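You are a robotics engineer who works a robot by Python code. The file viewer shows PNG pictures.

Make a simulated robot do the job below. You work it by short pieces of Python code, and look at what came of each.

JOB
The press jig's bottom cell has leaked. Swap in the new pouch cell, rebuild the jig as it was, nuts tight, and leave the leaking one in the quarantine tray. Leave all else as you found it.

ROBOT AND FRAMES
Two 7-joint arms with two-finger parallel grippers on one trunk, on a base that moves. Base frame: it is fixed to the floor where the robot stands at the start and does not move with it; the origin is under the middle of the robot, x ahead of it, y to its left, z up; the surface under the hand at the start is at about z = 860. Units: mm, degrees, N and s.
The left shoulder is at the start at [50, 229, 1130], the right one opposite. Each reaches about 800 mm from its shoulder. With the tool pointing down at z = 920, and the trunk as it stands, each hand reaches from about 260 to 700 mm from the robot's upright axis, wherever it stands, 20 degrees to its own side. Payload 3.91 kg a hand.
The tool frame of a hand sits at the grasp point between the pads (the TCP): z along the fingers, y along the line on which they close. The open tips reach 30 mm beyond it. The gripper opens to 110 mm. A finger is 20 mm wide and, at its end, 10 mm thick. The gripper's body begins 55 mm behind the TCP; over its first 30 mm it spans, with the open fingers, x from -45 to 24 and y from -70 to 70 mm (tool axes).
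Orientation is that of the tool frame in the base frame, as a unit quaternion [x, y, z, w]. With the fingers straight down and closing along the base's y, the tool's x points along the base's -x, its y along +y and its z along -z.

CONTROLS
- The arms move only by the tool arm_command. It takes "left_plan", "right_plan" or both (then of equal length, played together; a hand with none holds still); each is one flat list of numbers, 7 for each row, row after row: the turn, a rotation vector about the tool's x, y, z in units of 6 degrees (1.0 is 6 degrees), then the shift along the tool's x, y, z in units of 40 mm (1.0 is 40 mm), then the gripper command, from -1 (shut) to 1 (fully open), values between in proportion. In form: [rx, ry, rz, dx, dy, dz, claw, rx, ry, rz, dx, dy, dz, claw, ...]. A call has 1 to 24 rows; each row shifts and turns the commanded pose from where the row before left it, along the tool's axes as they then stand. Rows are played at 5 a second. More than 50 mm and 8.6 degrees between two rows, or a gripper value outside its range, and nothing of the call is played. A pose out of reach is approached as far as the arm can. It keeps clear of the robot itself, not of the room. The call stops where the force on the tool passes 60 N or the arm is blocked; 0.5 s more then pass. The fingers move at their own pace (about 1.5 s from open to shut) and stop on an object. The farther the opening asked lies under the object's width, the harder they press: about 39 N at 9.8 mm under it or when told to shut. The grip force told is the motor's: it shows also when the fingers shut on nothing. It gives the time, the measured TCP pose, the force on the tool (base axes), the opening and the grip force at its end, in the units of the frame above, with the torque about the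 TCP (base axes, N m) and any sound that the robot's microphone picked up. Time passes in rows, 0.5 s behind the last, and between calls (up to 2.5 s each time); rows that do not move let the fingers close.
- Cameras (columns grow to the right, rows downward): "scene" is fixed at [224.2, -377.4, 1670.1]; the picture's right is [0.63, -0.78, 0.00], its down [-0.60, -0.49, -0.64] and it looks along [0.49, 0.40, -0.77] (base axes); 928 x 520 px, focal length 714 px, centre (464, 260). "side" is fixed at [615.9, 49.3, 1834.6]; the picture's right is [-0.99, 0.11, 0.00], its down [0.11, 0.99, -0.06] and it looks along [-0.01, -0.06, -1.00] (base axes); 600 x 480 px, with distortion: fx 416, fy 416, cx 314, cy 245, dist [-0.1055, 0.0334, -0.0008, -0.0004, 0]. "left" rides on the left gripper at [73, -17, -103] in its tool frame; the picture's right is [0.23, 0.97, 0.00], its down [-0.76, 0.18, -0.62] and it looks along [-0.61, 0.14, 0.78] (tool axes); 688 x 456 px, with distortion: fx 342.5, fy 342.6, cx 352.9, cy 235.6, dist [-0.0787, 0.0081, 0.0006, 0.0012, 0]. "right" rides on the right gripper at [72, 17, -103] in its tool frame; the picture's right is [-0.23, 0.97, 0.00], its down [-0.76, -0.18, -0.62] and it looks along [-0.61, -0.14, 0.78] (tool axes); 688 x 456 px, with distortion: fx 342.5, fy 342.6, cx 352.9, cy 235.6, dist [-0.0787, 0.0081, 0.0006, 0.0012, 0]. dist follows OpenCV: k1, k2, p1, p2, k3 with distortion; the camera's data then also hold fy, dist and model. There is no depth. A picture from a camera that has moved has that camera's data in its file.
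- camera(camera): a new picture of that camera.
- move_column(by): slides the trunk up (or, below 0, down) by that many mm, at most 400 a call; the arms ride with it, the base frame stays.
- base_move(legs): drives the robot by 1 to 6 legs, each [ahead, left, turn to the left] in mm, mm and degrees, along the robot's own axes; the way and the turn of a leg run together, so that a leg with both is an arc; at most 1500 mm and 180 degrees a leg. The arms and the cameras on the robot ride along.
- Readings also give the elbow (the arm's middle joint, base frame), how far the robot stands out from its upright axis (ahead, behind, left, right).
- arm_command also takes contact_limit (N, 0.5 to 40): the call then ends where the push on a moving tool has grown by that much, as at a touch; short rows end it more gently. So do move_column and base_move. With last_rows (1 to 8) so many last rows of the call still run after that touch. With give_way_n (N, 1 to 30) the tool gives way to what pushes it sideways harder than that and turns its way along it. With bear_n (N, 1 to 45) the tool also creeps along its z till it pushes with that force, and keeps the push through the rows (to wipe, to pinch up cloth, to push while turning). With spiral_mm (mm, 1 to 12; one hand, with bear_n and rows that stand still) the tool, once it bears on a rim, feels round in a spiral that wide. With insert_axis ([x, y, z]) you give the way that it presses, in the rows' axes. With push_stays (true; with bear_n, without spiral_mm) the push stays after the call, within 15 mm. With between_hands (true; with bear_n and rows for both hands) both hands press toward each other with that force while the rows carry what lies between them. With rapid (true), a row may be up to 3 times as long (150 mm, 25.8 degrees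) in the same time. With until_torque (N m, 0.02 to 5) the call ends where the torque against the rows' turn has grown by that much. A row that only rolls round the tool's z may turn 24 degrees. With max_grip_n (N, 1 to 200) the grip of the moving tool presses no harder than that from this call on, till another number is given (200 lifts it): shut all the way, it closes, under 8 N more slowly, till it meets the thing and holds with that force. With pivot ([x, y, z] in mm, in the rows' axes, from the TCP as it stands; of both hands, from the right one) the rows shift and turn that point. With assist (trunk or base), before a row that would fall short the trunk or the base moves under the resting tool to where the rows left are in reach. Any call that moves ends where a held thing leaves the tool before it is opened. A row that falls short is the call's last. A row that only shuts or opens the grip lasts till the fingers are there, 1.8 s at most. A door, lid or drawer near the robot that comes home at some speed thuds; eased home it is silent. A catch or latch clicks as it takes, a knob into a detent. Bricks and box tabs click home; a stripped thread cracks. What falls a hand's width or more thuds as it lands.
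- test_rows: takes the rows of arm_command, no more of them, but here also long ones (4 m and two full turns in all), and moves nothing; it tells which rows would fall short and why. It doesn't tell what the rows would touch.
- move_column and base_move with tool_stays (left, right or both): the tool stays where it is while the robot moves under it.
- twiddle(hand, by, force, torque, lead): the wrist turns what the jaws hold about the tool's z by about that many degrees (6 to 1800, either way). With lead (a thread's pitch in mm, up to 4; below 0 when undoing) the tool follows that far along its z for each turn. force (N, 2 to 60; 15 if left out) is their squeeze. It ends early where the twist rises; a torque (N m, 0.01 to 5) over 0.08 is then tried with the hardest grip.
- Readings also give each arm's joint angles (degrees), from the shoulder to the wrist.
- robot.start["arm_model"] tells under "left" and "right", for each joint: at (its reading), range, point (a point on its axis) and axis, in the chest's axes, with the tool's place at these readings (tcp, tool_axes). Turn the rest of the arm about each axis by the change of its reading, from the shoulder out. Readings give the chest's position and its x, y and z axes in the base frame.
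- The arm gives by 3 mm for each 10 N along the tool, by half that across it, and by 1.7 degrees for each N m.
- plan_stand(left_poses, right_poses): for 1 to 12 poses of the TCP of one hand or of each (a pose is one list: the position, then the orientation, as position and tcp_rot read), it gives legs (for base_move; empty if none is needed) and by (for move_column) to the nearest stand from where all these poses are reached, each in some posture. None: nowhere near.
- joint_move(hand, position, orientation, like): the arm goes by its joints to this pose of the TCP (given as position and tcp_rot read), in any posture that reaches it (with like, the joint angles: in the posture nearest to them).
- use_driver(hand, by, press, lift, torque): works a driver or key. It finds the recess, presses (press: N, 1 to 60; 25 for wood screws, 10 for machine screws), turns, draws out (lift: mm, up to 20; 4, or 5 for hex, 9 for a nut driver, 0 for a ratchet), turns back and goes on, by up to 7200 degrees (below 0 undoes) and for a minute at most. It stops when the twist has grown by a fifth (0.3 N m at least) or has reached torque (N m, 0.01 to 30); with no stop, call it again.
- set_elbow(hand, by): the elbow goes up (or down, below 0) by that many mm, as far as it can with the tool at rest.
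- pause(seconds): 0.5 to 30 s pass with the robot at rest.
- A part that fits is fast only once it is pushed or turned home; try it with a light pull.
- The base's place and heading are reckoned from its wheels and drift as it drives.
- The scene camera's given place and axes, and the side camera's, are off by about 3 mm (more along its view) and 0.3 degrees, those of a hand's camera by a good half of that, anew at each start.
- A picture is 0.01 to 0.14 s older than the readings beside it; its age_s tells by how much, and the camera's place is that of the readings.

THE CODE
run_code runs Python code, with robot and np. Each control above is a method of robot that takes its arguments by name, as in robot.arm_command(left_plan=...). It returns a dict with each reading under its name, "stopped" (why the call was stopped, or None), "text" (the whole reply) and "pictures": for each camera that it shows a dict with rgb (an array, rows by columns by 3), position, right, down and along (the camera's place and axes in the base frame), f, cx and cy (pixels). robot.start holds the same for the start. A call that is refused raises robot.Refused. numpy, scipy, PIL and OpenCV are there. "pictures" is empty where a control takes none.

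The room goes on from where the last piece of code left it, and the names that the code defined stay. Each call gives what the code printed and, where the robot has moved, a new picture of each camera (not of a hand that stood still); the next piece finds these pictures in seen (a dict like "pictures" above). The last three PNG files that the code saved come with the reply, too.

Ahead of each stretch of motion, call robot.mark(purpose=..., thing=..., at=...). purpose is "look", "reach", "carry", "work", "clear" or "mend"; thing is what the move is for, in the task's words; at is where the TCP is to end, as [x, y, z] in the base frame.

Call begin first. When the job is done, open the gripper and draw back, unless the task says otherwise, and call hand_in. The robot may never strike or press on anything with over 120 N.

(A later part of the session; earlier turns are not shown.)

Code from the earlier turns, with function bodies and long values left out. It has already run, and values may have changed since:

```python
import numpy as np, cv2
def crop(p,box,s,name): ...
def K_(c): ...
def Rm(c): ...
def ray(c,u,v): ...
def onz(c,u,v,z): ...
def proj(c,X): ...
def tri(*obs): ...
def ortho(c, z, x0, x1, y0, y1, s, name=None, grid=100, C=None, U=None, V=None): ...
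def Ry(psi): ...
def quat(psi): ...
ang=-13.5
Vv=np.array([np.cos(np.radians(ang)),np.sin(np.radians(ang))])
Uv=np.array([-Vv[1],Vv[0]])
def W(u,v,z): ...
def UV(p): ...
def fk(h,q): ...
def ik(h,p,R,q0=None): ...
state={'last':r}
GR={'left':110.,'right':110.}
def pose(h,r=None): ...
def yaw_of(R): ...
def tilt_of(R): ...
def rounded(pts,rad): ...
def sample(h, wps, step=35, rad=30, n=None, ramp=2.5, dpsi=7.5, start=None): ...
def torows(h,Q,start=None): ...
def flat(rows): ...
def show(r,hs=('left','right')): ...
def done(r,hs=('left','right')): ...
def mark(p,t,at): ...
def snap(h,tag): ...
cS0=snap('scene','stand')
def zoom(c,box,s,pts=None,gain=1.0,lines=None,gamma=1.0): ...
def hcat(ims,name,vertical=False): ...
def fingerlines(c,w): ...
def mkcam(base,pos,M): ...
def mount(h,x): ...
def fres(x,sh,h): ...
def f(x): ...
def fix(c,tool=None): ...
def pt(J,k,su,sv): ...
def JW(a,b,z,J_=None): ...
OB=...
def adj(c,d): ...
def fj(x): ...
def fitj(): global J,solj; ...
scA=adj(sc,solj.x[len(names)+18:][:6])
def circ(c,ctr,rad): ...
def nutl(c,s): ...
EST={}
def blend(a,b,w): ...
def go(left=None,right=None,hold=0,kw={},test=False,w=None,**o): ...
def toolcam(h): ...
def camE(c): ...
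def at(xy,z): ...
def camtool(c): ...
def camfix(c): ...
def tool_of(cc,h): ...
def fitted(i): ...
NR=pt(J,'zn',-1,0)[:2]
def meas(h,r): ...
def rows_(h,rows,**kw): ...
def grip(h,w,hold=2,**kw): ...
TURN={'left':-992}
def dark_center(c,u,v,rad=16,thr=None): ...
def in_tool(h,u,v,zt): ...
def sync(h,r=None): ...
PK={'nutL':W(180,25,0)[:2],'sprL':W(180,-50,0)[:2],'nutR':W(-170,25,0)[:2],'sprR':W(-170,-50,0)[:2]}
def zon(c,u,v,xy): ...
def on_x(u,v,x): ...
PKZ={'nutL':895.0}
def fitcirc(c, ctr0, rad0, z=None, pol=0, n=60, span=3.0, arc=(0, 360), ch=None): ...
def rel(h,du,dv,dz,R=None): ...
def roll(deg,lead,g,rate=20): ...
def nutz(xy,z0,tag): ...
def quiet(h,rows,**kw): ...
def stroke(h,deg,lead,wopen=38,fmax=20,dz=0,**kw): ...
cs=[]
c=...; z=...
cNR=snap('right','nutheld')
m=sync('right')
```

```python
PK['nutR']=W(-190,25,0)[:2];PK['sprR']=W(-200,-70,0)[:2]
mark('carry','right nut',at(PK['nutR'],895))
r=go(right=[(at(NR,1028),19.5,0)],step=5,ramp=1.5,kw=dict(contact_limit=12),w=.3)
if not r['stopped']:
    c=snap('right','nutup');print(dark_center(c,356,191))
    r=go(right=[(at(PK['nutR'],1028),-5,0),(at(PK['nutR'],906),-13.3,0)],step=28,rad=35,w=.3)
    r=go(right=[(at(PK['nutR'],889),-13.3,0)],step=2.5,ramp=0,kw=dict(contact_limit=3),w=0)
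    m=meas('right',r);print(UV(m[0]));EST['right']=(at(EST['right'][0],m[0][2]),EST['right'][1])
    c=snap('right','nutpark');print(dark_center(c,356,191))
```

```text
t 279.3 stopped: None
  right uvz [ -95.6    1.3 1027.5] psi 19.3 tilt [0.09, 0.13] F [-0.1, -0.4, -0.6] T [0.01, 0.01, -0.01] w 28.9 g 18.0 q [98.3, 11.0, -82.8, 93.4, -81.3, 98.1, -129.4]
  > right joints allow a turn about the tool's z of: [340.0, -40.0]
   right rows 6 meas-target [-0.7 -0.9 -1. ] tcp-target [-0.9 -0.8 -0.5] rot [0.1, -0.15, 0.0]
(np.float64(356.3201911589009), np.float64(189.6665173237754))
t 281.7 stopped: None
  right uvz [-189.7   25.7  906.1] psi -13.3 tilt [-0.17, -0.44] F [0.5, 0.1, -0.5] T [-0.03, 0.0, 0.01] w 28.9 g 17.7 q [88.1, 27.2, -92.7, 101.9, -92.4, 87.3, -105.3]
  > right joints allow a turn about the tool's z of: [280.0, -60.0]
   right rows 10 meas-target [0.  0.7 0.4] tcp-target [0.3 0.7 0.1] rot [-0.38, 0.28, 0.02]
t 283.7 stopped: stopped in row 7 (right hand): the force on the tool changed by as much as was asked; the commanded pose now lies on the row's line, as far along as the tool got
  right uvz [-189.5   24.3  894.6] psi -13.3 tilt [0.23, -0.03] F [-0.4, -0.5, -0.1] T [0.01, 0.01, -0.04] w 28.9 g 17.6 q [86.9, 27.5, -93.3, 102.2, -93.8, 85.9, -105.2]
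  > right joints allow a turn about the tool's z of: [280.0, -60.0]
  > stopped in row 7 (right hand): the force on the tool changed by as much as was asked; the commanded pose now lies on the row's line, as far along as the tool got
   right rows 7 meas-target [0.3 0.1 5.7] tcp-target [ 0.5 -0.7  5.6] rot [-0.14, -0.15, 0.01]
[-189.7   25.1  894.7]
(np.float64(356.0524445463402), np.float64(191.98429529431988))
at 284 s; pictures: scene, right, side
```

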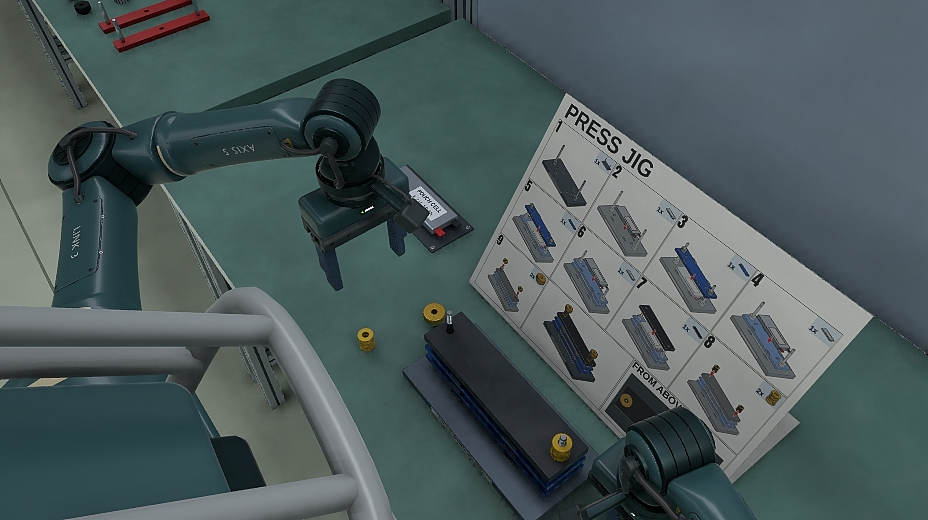

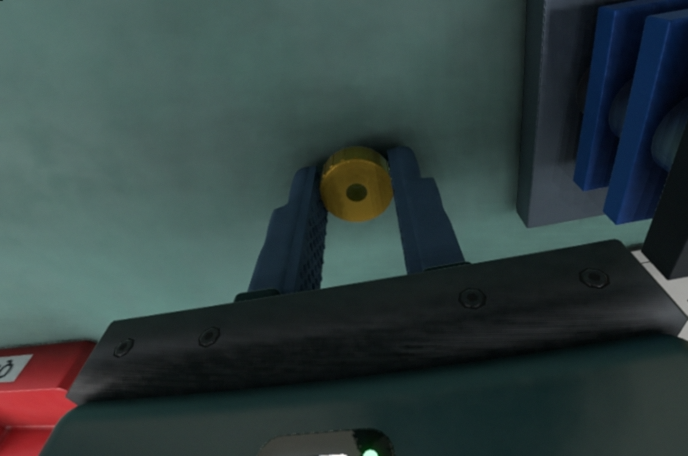

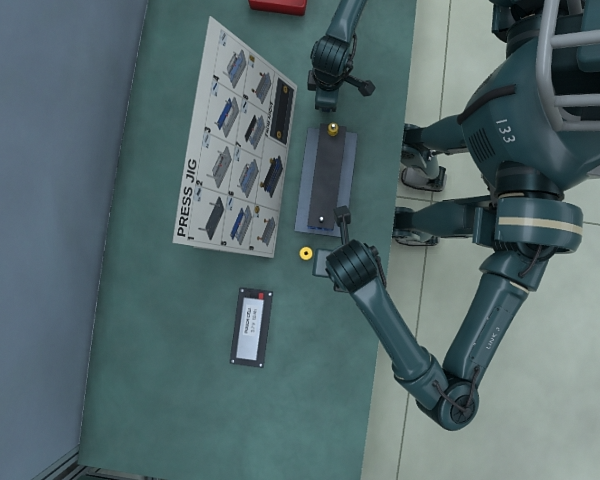

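```python
cRlay=c
PK['nutR']=m[0][:2].copy();PKZ['nutR']=895.0
mark('clear','right nut',at(PK['nutR'],1020))
grip('right',42,hold=0)
mark('reach','right spring',at(NR,974))
r=go(right=[(at(PK['nutR'],955),-13.3,42),(at(PK['nutR'],1025),-35,42),(at(NR,1025),-70,38),(at(NR,975),-73.3,34)],step=28,rad=28,w=.4)
c=snap('right','atspring');m=meas('right',r);cm=fix(c,m)
b,rb=fitcirc(cm,at(NR,964.5),10.5,span=3.5,ch=[1,0,-1],pol=-1,arc=(0,360))
print(UV(m[0]),UV(b),rb)
zoom(cm,(280,120,430,290),6,lines=[circ(cm,at(b,z),rad) for z,rad in((939.5,10.5),(964.5,10.5),(977,3.1))],gamma=.7).save('a.png')
zoom(cRlay,(500,0,688,290),4.5,gamma=.6).save('b.png')
```

```text
t 284.3 stopped: None
  right uvz [-189.5   24.3  894.6] psi -13.3 tilt [0.23, -0.03] F [-0.2, -0.2, 1.2] T [0.01, 0.01, 0.03] w 42.0 g 0.0 q [86.9, 27.5, -93.3, 102.2, -93.8, 85.9, -105.2]
  > right joints allow a turn about the tool's z of: [280.0, -60.0]
t 287.5 stopped: None
  right uvz [-94.5   0.3 973.3] psi -73.3 tilt [0.0, 0.0] F [-0.5, 0.7, 0.6] T [0.0, 0.0, -0.02] w 34.4 g 0.1 q [96.0, 11.5, -90.6, 95.4, -84.0, 90.2, -36.3]
  > right joints allow a turn about the tool's z of: [210.0, -130.0]
   right rows 13 meas-target [-0.3 -1.2 -1.5] tcp-target [ 0.2 -1.8 -1.7] rot [-0.16, 0.07, -0.08]
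[-95.1   0.9 973.5] [-94.6   2.3 964.5] 10.506539917756223
at 288 s; pictures: scene, right, side, a.png, b.png
```

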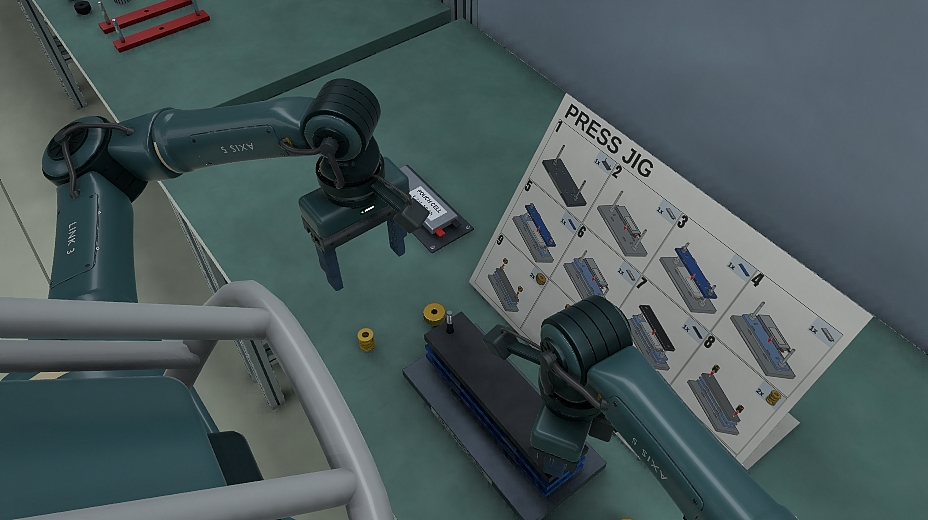

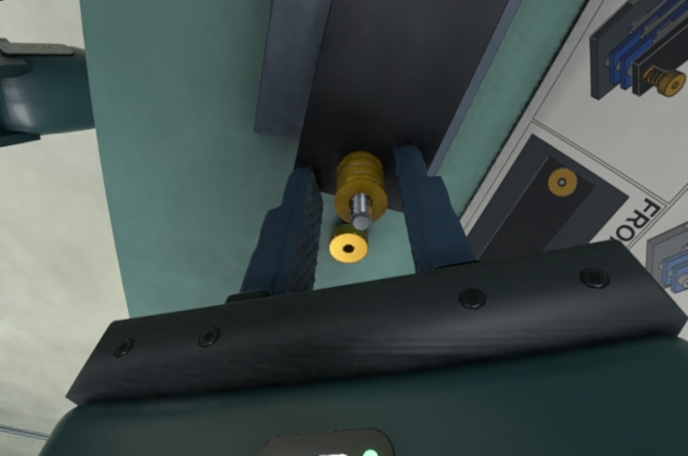

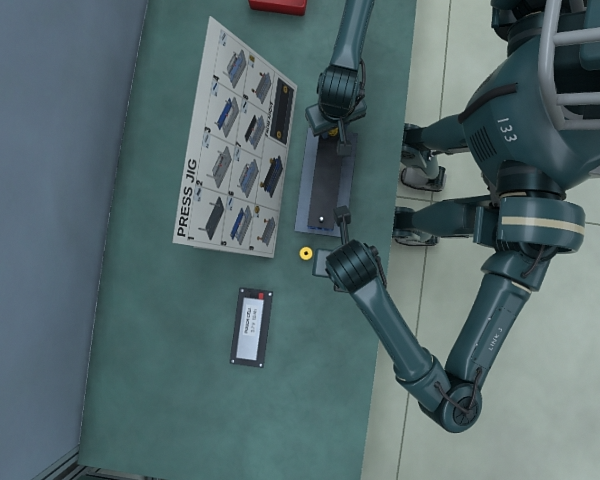

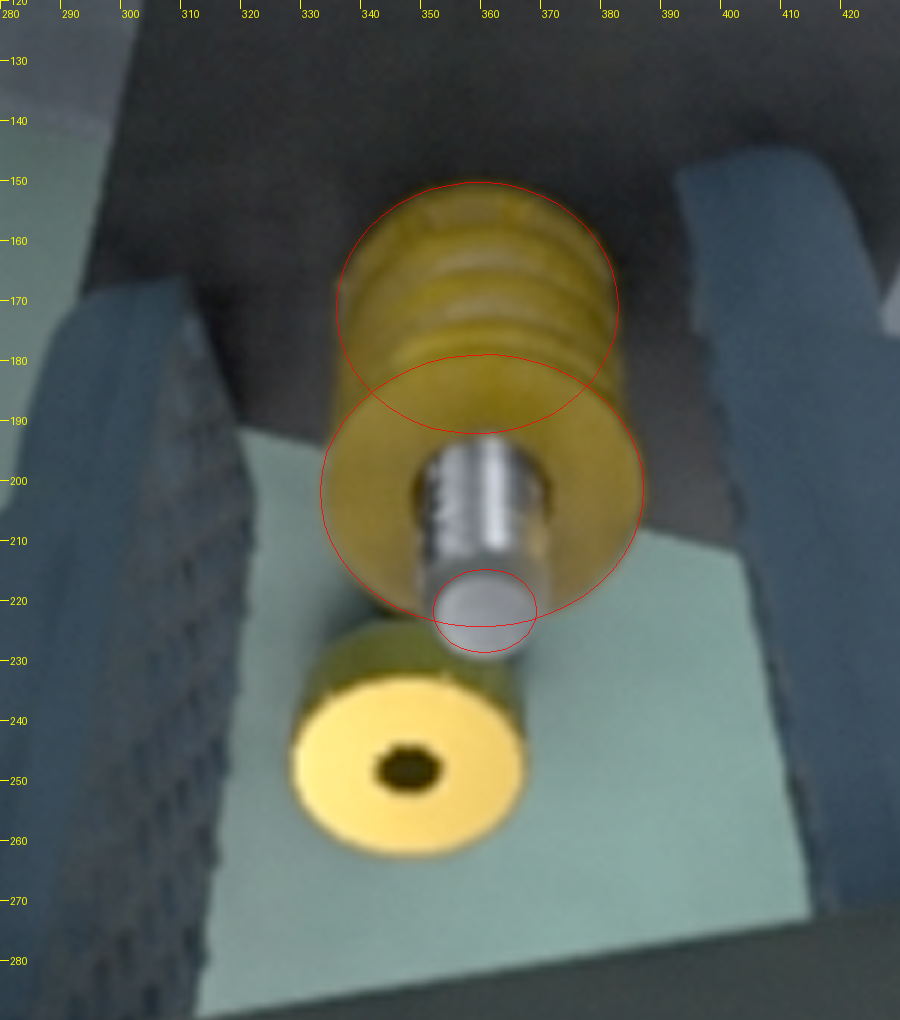

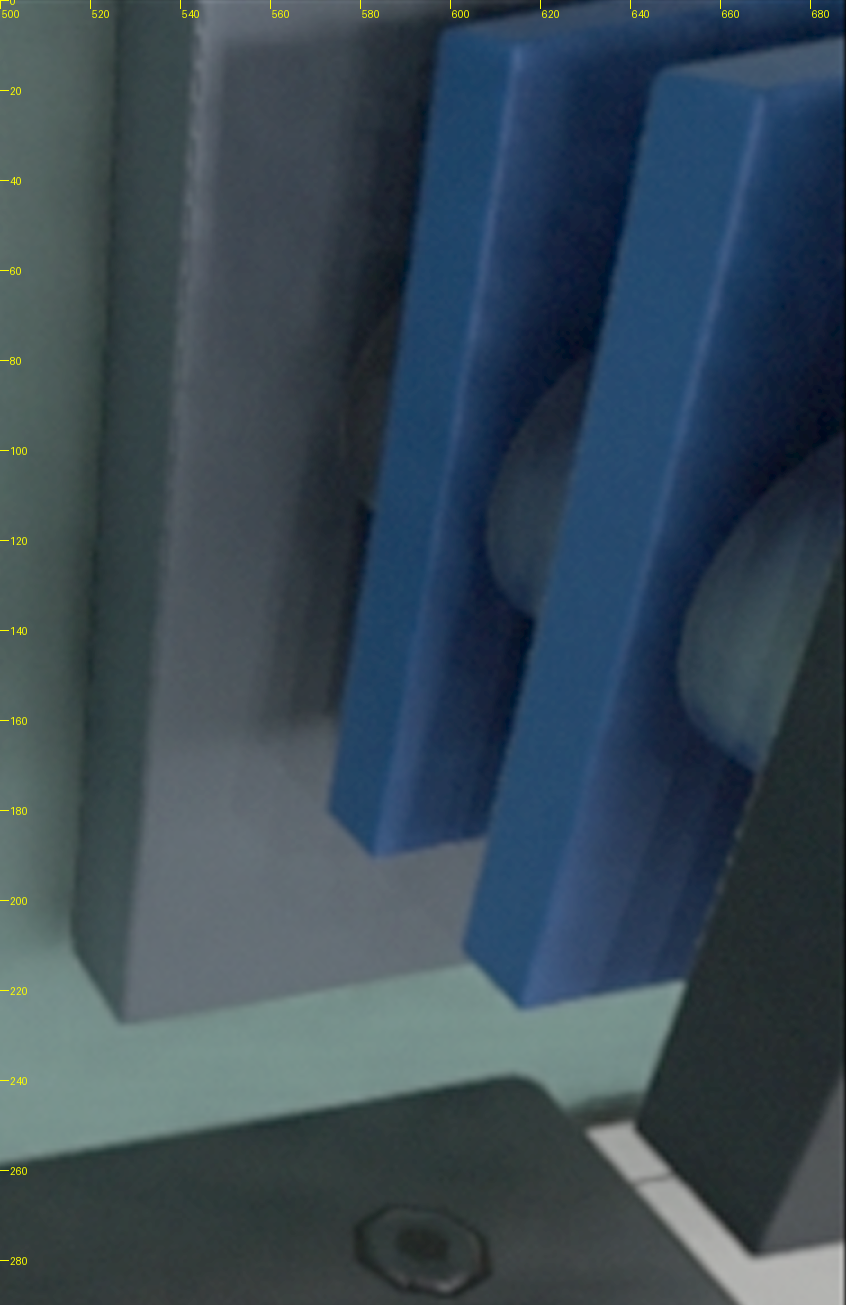

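```python
r=rows_('right',[[0,0,0]+rel('right',.3,.9,0)+[27/55-1]]+[[0]*6+[-1]]*3,max_grip_n=12);GR['right']=0
m=meas('right',r);EST['right']=blend((at(NR,974),Ry(-73.3)),m,.4)
cSR=snap('right','springheld')
mark('carry','right spring',at(PK['sprR'],894))
r=go(right=[(at(NR,1022),-73.3,0)],step=8,ramp=1.5,kw=dict(contact_limit=12),w=.3)
if not r['stopped']:
    cSR2=snap('right','springup')
    r=go(right=[(at(PK['sprR'],1022),-95,0),(at(PK['sprR'],903),-103.3,0)],step=28,rad=40,w=.3)
    r=go(right=[(at(PK['sprR'],888),-103.3,0)],step=2.5,ramp=0,kw=dict(contact_limit=3),w=0)
    m=meas('right',r);print(UV(m[0]));EST['right']=(at(EST['right'][0],m[0][2]),EST['right'][1])
OB.append((camfix(cRlay),.6,.07,[('z0',-1,1,515.7,210),('zb',-1,1,526.5,227.7),('z1b',-1,1,572.7,180.3),('z1t',-1,1,583,191),('z1b',-1,-1,598,6.5),('z1t',-1,-1,615.5,9),('z2b',-1,1,602.5,211.3),('z2t',-1,1,616,224.7),('z2b',-1,-1,646,15.5),('z2t',-1,-1,669.5,20),('ztb',-1,1,641,250.7),('ztt',-1,1,667.3,279.5)]))
fitj()
```

```text
t 289.3 stopped: None
  right uvz [-94.6   3.7 974. ] psi -73.3 tilt [0.0, 0.0] F [-0.1, 0.5, -0.1] T [0.0, -0.01, -0.01] w 19.6 g 9.9 q [96.0, 11.4, -90.5, 94.9, -84.0, 90.2, -36.7]
  > right joints allow a turn about the tool's z of: [210.0, -130.0]
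t 291.6 stopped: None
  right uvz [ -95.6    2.1 1019.4] psi -73.3 tilt [0.0, 0.0] F [0.1, 0.2, -0.4] T [-0.01, 0.01, -0.02] w 19.6 g 10.0 q [100.1, 11.2, -86.8, 93.5, -79.7, 94.6, -37.1]
  > right joints allow a turn about the tool's z of: [250.0, -130.0]
   right rows 7 meas-target [-0.8  0.1 -2.1] tcp-target [-0.8  0.  -2.6] rot [-0.14, 0.03, 0.1]
t 294.2 stopped: None
  right uvz [-199.5  -71.2  900.9] psi -103.4 tilt [0.05, -0.25] F [-0.4, -0.2, 0.0] T [-0.01, -0.01, 0.04] w 19.6 g 9.7 q [90.8, 32.1, -98.3, 123.4, -93.7, 83.2, 1.6]
  > right joints allow a turn about the tool's z of: [170.0, -170.0]
   right rows 11 meas-target [ 0.7 -1.6 -2.2] tcp-target [ 0.5 -1.2 -2.1] rot [-0.21, 0.06, -0.23]
t 295.9 stopped: stopped in row 6 (right hand): the force on the tool changed by as much as was asked; the commanded pose now lies on the row's line, as far along as the tool got
  right uvz [-200.2  -70.6  893.2] psi -103.5 tilt [0.14, -0.18] F [0.2, 0.6, 0.1] T [0.02, -0.01, -0.01] w 19.6 g 10.3 q [90.0, 32.1, -99.0, 123.1, -94.9, 82.6, 1.4]
  > right joints allow a turn about the tool's z of: [170.0, -170.0]
  > stopped in row 6 (right hand): the force on the tool changed by as much as was asked; the commanded pose now lies on the row's line, as far along as the tool got
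   right rows 6 meas-target [ 0.2 -1.   4.7] tcp-target [-0.2 -0.6  5.2] rot [-0.05, 0.16, -0.33]
[-199.8  -71.   892.7]
{'u': '5.90+-0.36', 'v': '1.77+-0.35', 'yaw': '0.23+-0.07', 'bL': '124.79+-0.27', 'bW': '59.33+-0.17', 'z0': '861.36+-0.73', 'zb': '875.10+-0.67', 'pL': '115.01+-0.26', 'pW': '28.68+-0.11', 'tL': '115.01+-0.24', 'tW': '28.54+-0.11', 'z1b': '888.08+-0.65', 'z1t': '896.02+-0.63', 'z2b': '908.19+-0.59', 'z2t': '915.94+-0.57', 'ztb': '928.42+-0.53', 'ztt': '939.61+-0.50', 'zn': '982.66+-0.49', 'sp': '100.46+-0.24'} 0.6115461724118386
[[-0.02, 0.12, -0.29, 0.04, -0.0, 0.0], [0.37, 0.47, 0.35, 0.02, -0.02, 0.02], [0.45, -0.11, 0.15, -0.0, -0.02, -0.07], [1.78, -0.44, -0.02, 0.38, 0.02, 0.38], [0.47, 4.28, -0.08, 0.04, -0.03, 0.14], [2.28, 1.49, 0.08, 0.03, -0.01, 0.19], [2.08, 4.16, 4.29, 0.13, -0.1, 0.11], [-0.47, -0.17, -0.27, -0.01, 0.02, -0.0], [-0.42, -0.43, 0.02, 0.0, 0.01, -0.01]]
at 296 s; pictures: scene, right, side
```

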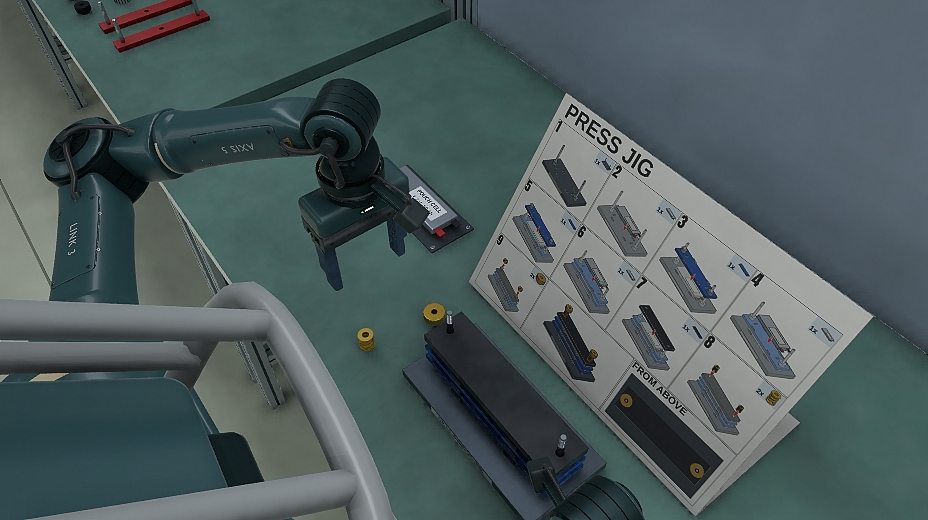

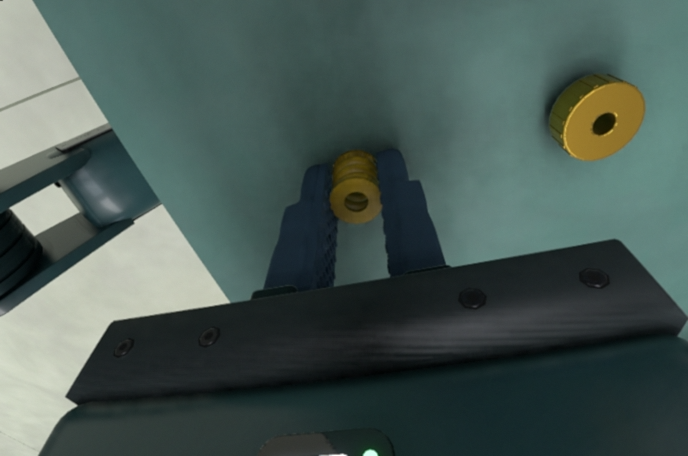

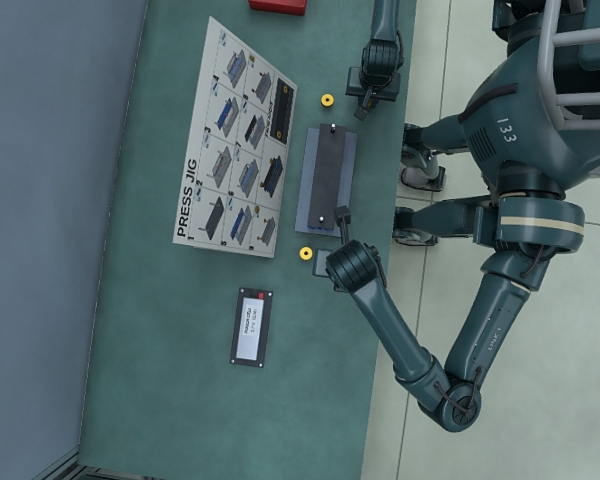

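```python
PK['sprR']=m[0][:2].copy();PKZ['sprR']=893.5
mark('clear','right spring',W(-250,-40,1040))
grip('right',34,hold=0)
cS_stack=snap('scene','stackon');cD_stack=snap('side','stackon')
JC=JW(0,0,0)[:2];PL=ang+J['yaw']+90;PR=PL-180
mark('reach','plates and good cells',at(JC,921))
r=go(left=[(at(JC,1040),PL,76),(at(JC,922),PL,72)],right=[(at(PK['sprR'],960),-103.3,34),(W(-250,-40,1040),-103.3,66)],step=28,rad=45,w=.4)
c=snap('left','atstack');m=meas('left',r);cm=fix(c,m);print(UV(m[0]),UV(at(JC,0)))
def rect(c,L,Wd,z,T=None):
    T=T or JW
    P_=[(L,Wd),(L,-Wd),(-L,-Wd),(-L,Wd),(L,Wd)];X=[]
    for a,b in zip(P_[:-1],P_[1:]):
        for t in np.linspace(0,1,30): X.append(T(a[0]*(1-t)+b[0]*t,a[1]*(1-t)+b[1]*t,z))
    X=np.array(X);Y=(X-c['position'])@Rm(c).T;ok=(Y[:,2]>5)&(np.hypot(Y[:,0],Y[:,1])<1.5*Y[:,2])
    uv=proj(c,X);segs=[];cur=[]
    for o,q in zip(ok,uv):
        if o: cur.append(q)
        elif cur: segs.append(cur);cur=[]
    return [s for s in segs+[cur] if len(s)>1]
zoom(cm,(150,0,560,310),3,lines=rect(cm,115,28.6,939.6)+rect(cm,125,59.5,875),gamma=.7).save('a.png')
```

```text
t 296.4 stopped: None
  right uvz [-200.1  -70.6  893.2] psi -103.5 tilt [0.14, -0.18] F [-0.4, -1.0, 0.1] T [0.02, 0.0, -0.01] w 33.7 g 0.1 q [90.0, 32.1, -99.0, 123.1, -94.9, 82.6, 1.4]
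  > right joints allow a turn about the tool's z of: [170.0, -170.0]
t 300.5 stopped: None
  left uvz [  6.9   0.3 920.2] psi 76.8 tilt [-0.18, -0.14] F [0.6, 0.2, 0.1] T [0.0, -0.03, 0.03] w 72.5 g 0.2 q [84.4, 38.9, -86.2, 112.4, -93.8, 91.8, -16.4]
  right uvz [-249.6  -41.8 1040.2] psi -103.6 tilt [0.2, 0.3] F [0.5, 0.4, 0.6] T [-0.01, -0.04, -0.02] w 66.0 g 0.0 q [104.2, 41.3, -85.2, 118.6, -73.8, 96.8, -11.2]
  > left joints allow a turn about the tool's z of: [150.0, -190.0]
  > right joints allow a turn about the tool's z of: [190.0, -160.0]
   left rows 13 meas-target [ 1.1 -1.  -1.1] tcp-target [ 1.  -1.5 -1.8] rot [-0.16, 0.03, 0.03]
   right rows 13 meas-target [ 0.  -1.6  0.5] tcp-target [ 0.4 -1.8  0.2] rot [0.17, -0.2, -0.29]
[  7.    0.8 920.9] [5.9 1.8 0. ]
at 300 s; pictures: scene, right, left, side, a.png
```

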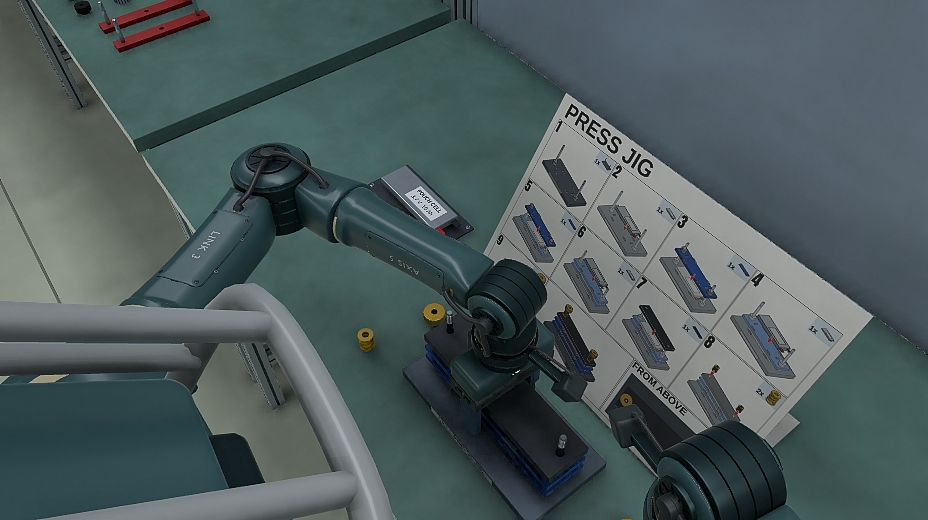

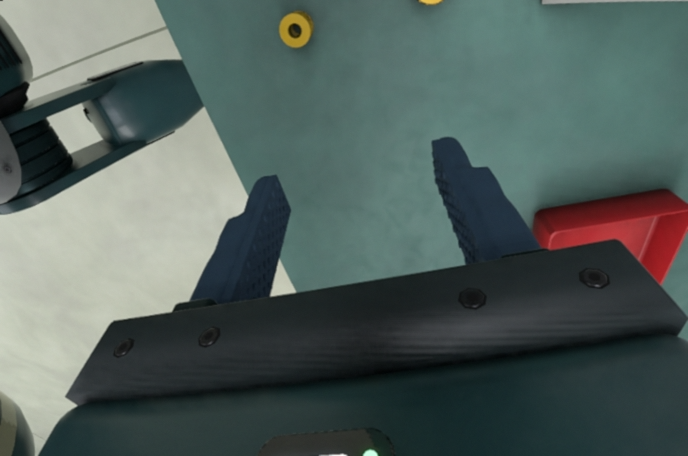

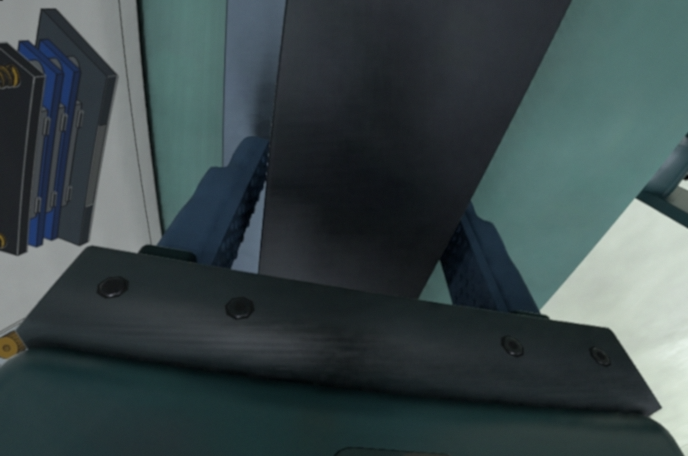

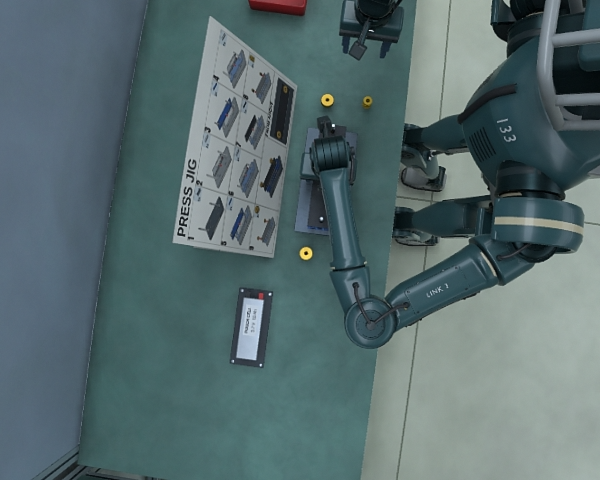

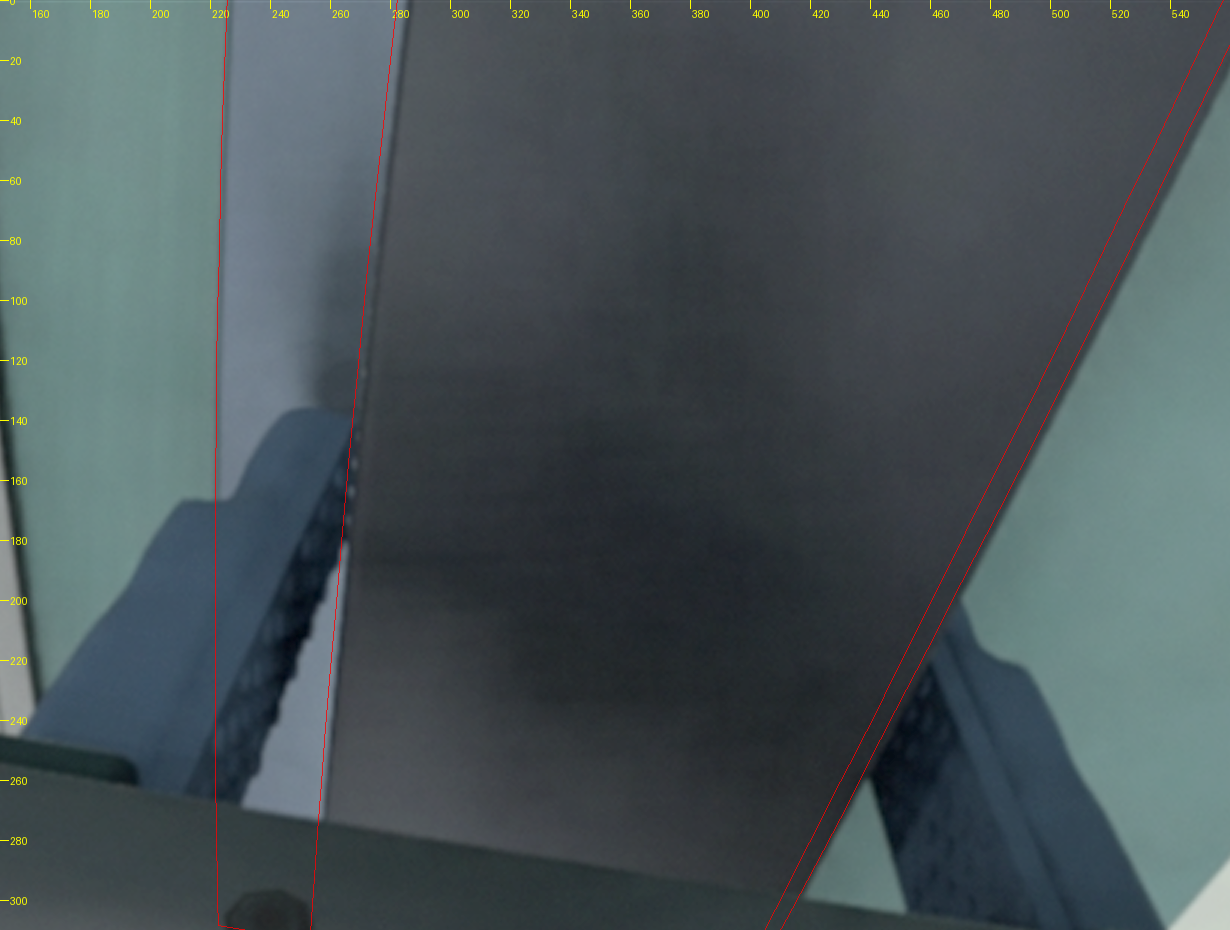

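```python
r=grip('left',0,hold=3,max_grip_n=200);print(r['left_mean force'])
m=meas('left',r);STK0=m;print(UV(m[0]));cK0=snap('left','stackheld');cKS0=snap('scene','stackheld')
EST['left']=(at(m[0],921.5),Ry(PL))
mark('carry','plates and good cells',W(370,-30,893))
r=go(left=[(at(m[0],950),PL,0)],step=6,ramp=1.5,kw=dict(contact_limit=40),hold=2,w=0)
print(r.get('left_mean force'))
cKS1=snap('scene','stack25');cK1=snap('left','stack25');cKD1=snap('side','stack25')
hcat([zoom(x,(395,290,615,520),4,gamma=.7) for x in (cKS0,cKS1)],'a.png')
```

```text
t 301.6 stopped: None
  left uvz [  5.5   1.4 922.1] psi 76.8 tilt [-0.02, -0.16] F [2.4, -2.2, 0.5] T [0.01, 0.04, 0.01] w 57.6 g 39.5 q [84.4, 38.9, -86.2, 112.3, -93.8, 91.7, -16.5]
  > left joints allow a turn about the tool's z of: [150.0, -190.0]
[1.34, -1.52, -0.11]
[  6.6   1.7 922.2]
t 303.5 stopped: None
  left uvz [  5.1   2.6 949.8] psi 76.8 tilt [-0.32, 0.04] F [-0.1, 2.4, -15.4] T [-0.03, -0.03, 0.0] w 57.6 g 39.4 q [87.2, 38.4, -83.9, 112.1, -90.1, 94.9, -16.1]
  > left joints allow a turn about the tool's z of: [150.0, -180.0]
   left rows 8 meas-target [-1.3  0.3  0.1] tcp-target [-1.5  0.9 -0.2] rot [-0.09, 0.4, 0.02]
[0.22, 2.95, -15.43]
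at 304 s; pictures: scene, left, side, a.png
```

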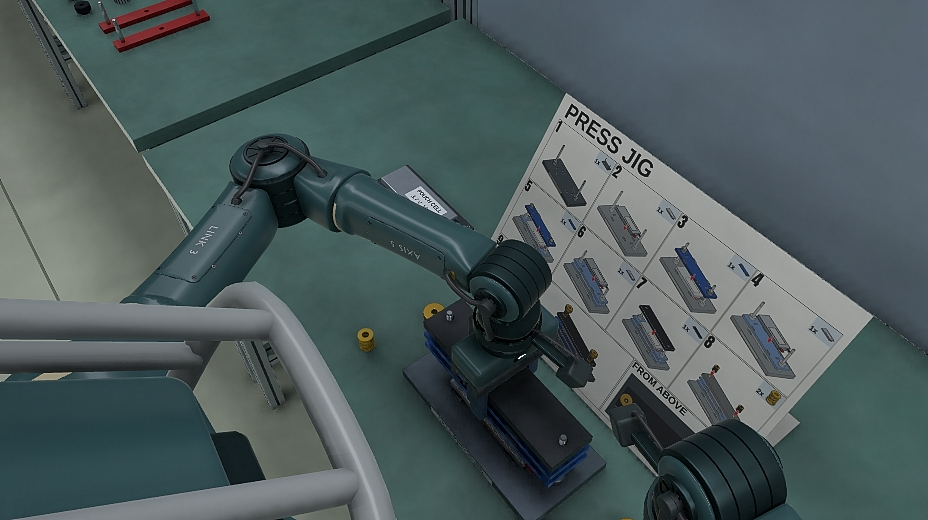

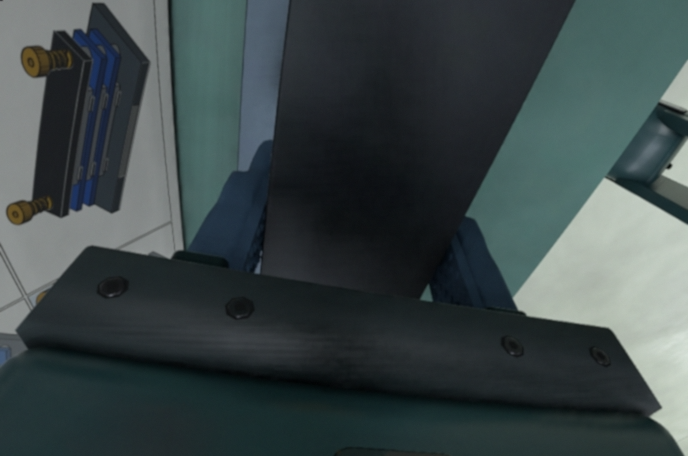

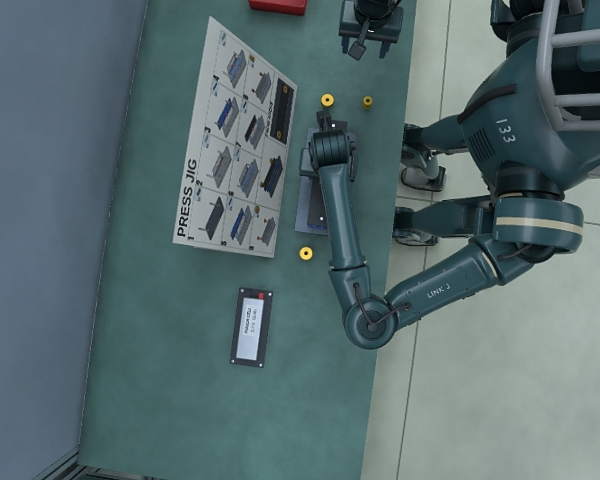

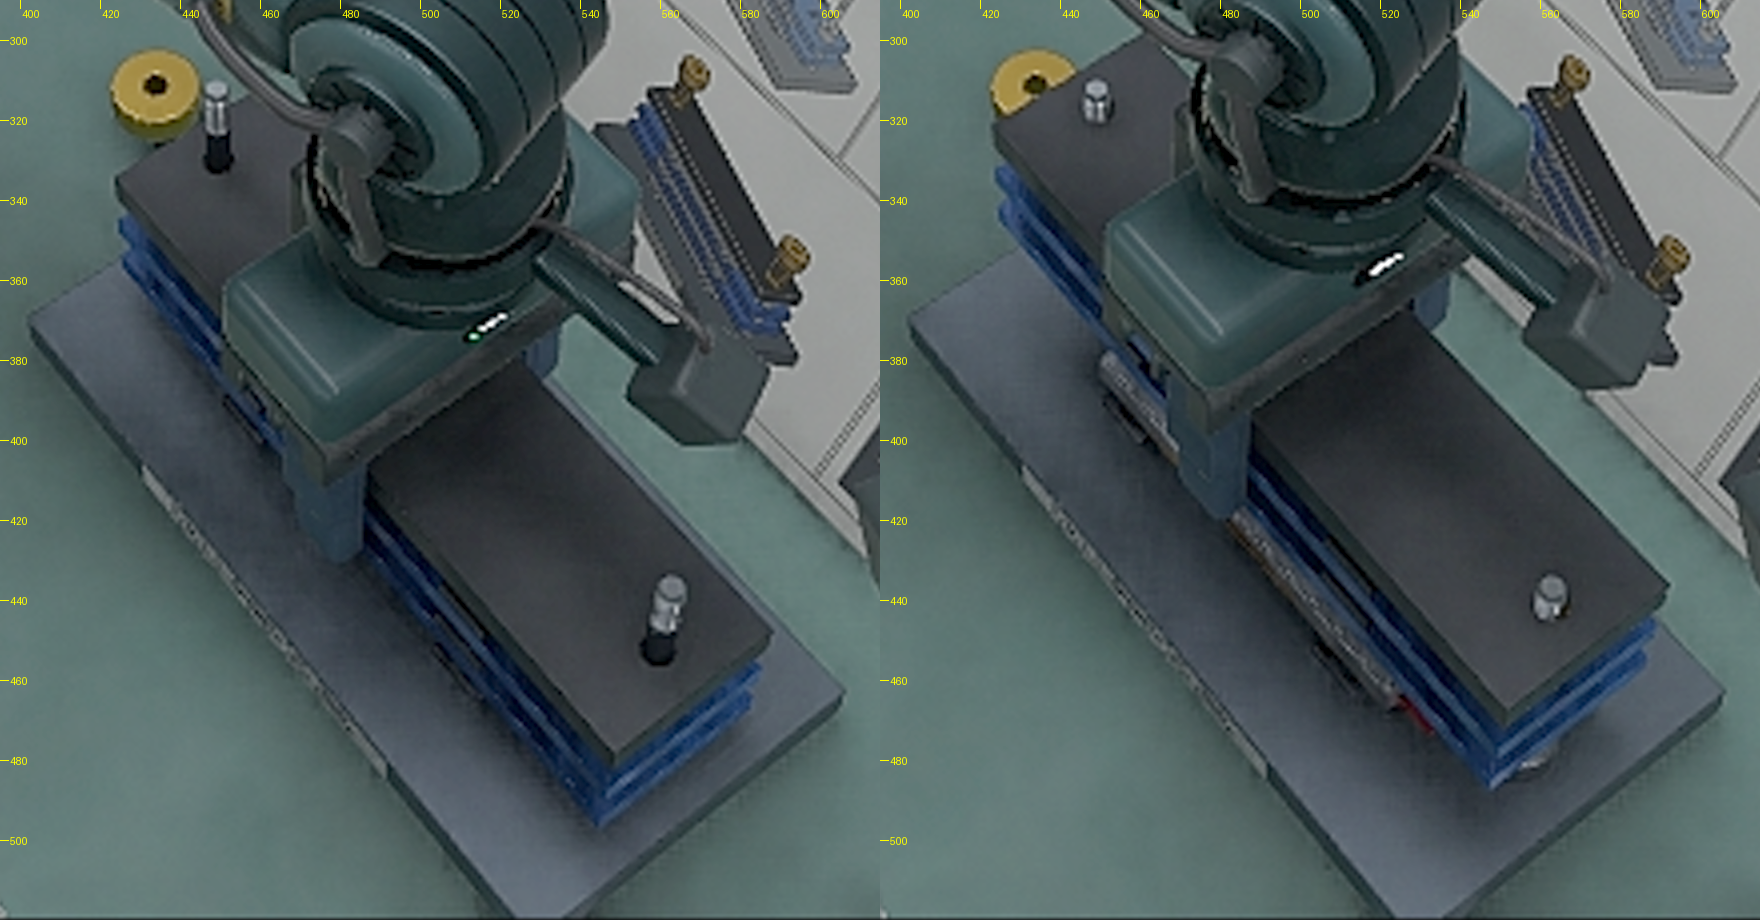

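```python
tg=m[0]+np.r_[.5*Uv,0]
r=go(left=[(at(tg,1024),PL,0)],step=5,ramp=1.5,kw=dict(contact_limit=20),hold=2,w=0)
print(r.get('left_mean force'))
STK1=meas('left',r);print(UV(STK1[0]))
cKS2=snap('scene','stackup');cK2=snap('left','stackup');cKD2=snap('side','stackup')
zoom(cKS2,(395,250,625,520),5,gamma=.7).save('a.png')
```

```text
t 307.6 stopped: None
  left uvz [   4.9    2.  1024.3] psi 76.8 tilt [-0.32, 0.04] F [1.0, 0.2, -13.7] T [-0.02, 0.02, 0.0] w 57.6 g 39.3 q [95.4, 37.1, -79.2, 109.4, -80.9, 101.7, -16.0]
  > left joints allow a turn about the tool's z of: [150.0, -190.0]
   left rows 18 meas-target [-1.8  0.3  0.4] tcp-target [-2.2  0.4  0.3] rot [-0.09, 0.22, -0.03]
[0.1, -0.36, -13.88]
[   5.3    1.9 1024.4]
at 308 s; pictures: scene, left, side, a.png
```

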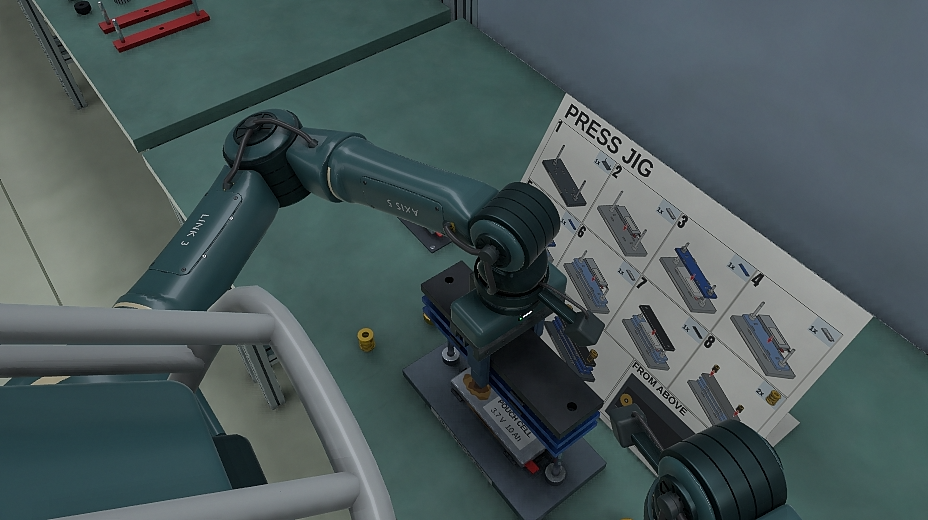

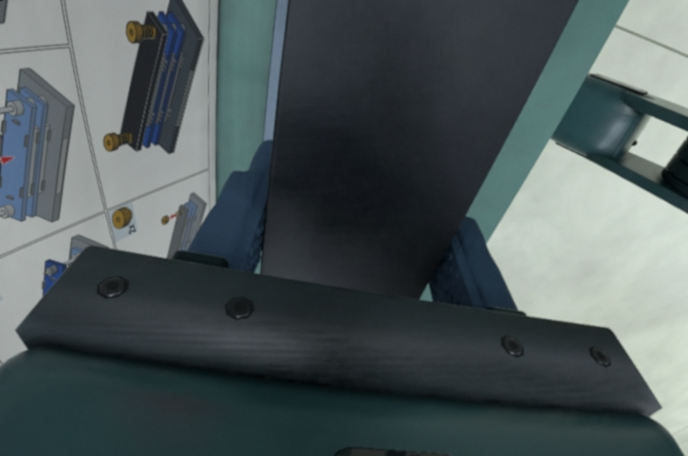

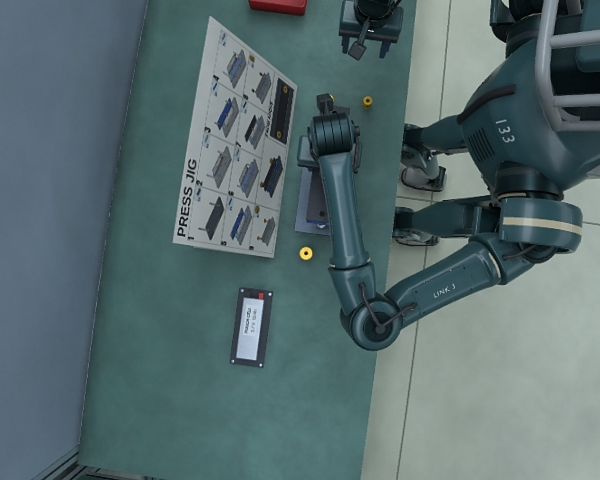

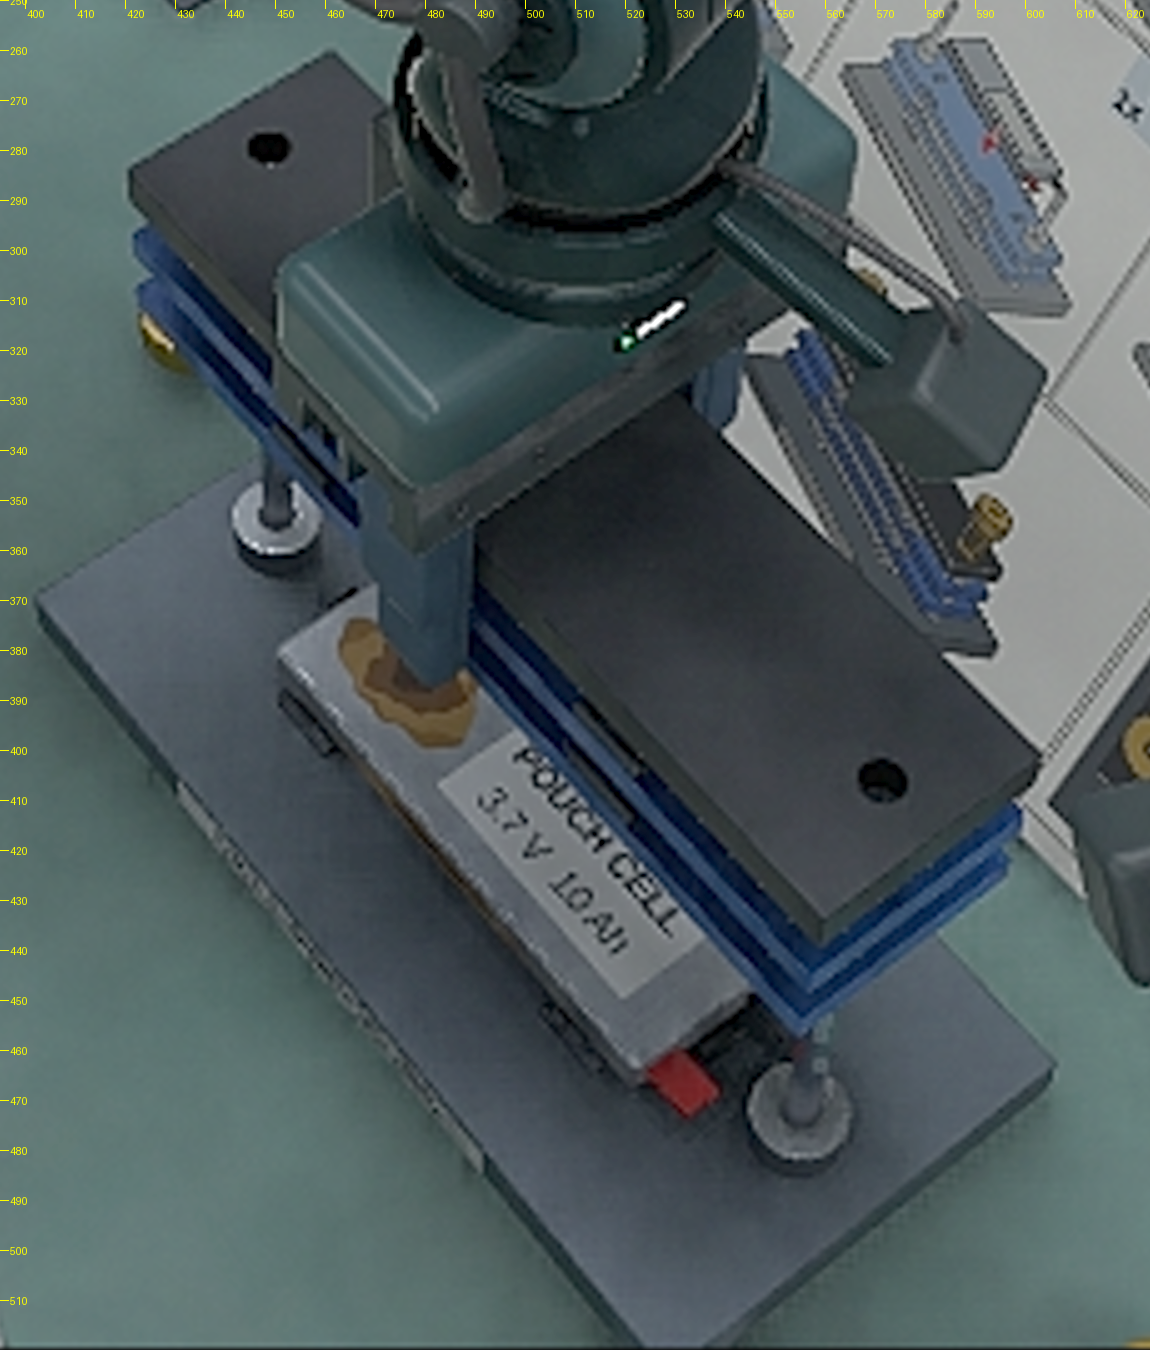

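```python
EST['left']=blend(EST['left'],STK1,.5)
PK['stack']=W(370,-30,0)[:2]
mark('carry','plates and good cells',at(PK['stack'],894))
r=go(left=[(at(PK['stack'],1027),PL,0),(at(PK['stack'],905),PL,0)],right=[(at(JC,1025),PR,66)],step=26,rad=50,ramp=3,w=.3)
r=go(left=[(at(PK['stack'],886),PL,0)],step=2.5,ramp=0,kw=dict(contact_limit=12),w=0)
m=meas('left',r);print(UV(m[0]));EST['left']=(at(EST['left'][0],m[0][2]),EST['left'][1])
cKP=snap('scene','stackparked');cKPD=snap('side','stackparked');cRc=snap('right','overleak')
zoom(cKP,(220,170,400,370),5,gamma=.7).save('a.png')
zoom(cRc,(200,0,520,300),3.5,gamma=.7).save('b.png')
```

```text
t 312.8 stopped: None
  left uvz [370.2 -30.8 904.7] psi 76.8 tilt [-0.41, -0.03] F [-0.8, -0.1, -13.5] T [0.0, -0.02, -0.02] w 57.6 g 39.1 q [74.7, 87.7, -80.6, 101.0, -91.6, 84.5, -76.4]
  right uvz [   6.4    2.6 1025. ] psi -103.2 tilt [0.09, 0.07] F [0.0, 0.6, -0.7] T [0.0, 0.01, -0.03] w 66.0 g 0.0 q [101.7, -7.4, -88.0, 74.3, -79.0, 93.3, -8.1]
  > left joints allow a turn about the tool's z of: [90.0, -240.0]
  > right joints allow a turn about the tool's z of: [200.0, -160.0]
   left rows 21 meas-target [-0.  -0.8  0.1] tcp-target [ 0.2 -0.8 -0.3] rot [-0.09, 0.3, 0.04]
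   right rows 21 meas-target [0.7 0.9 0.2] tcp-target [0.5 0.8 0. ] rot [0.06, -0.09, 0.14]
t 315.1 stopped: stopped in row 8 (left hand): the force on the tool changed by as much as was asked; the commanded pose now lies on the row's line, as far along as the tool got
  left uvz [367.5 -30.5 893.6] psi 76.8 tilt [-0.05, 0.25] F [0.8, 0.5, -9.6] T [0.25, -0.19, -0.01] w 57.6 g 39.5 q [73.2, 87.5, -81.2, 101.3, -92.6, 82.5, -75.8]
  > left joints allow a turn about the tool's z of: [90.0, -240.0]
  > stopped in row 8 (left hand): the force on the tool changed by as much as was asked; the commanded pose now lies on the row's line, as far along as the tool got
   left rows 8 meas-target [-2.4 -0.4  7.9] tcp-target [-2.5 -0.5  7.6] rot [0.35, 0.03, -0.05]
[367.6 -30.4 893.9]
at 315 s; pictures: scene, right, left, side, a.png, b.png
```

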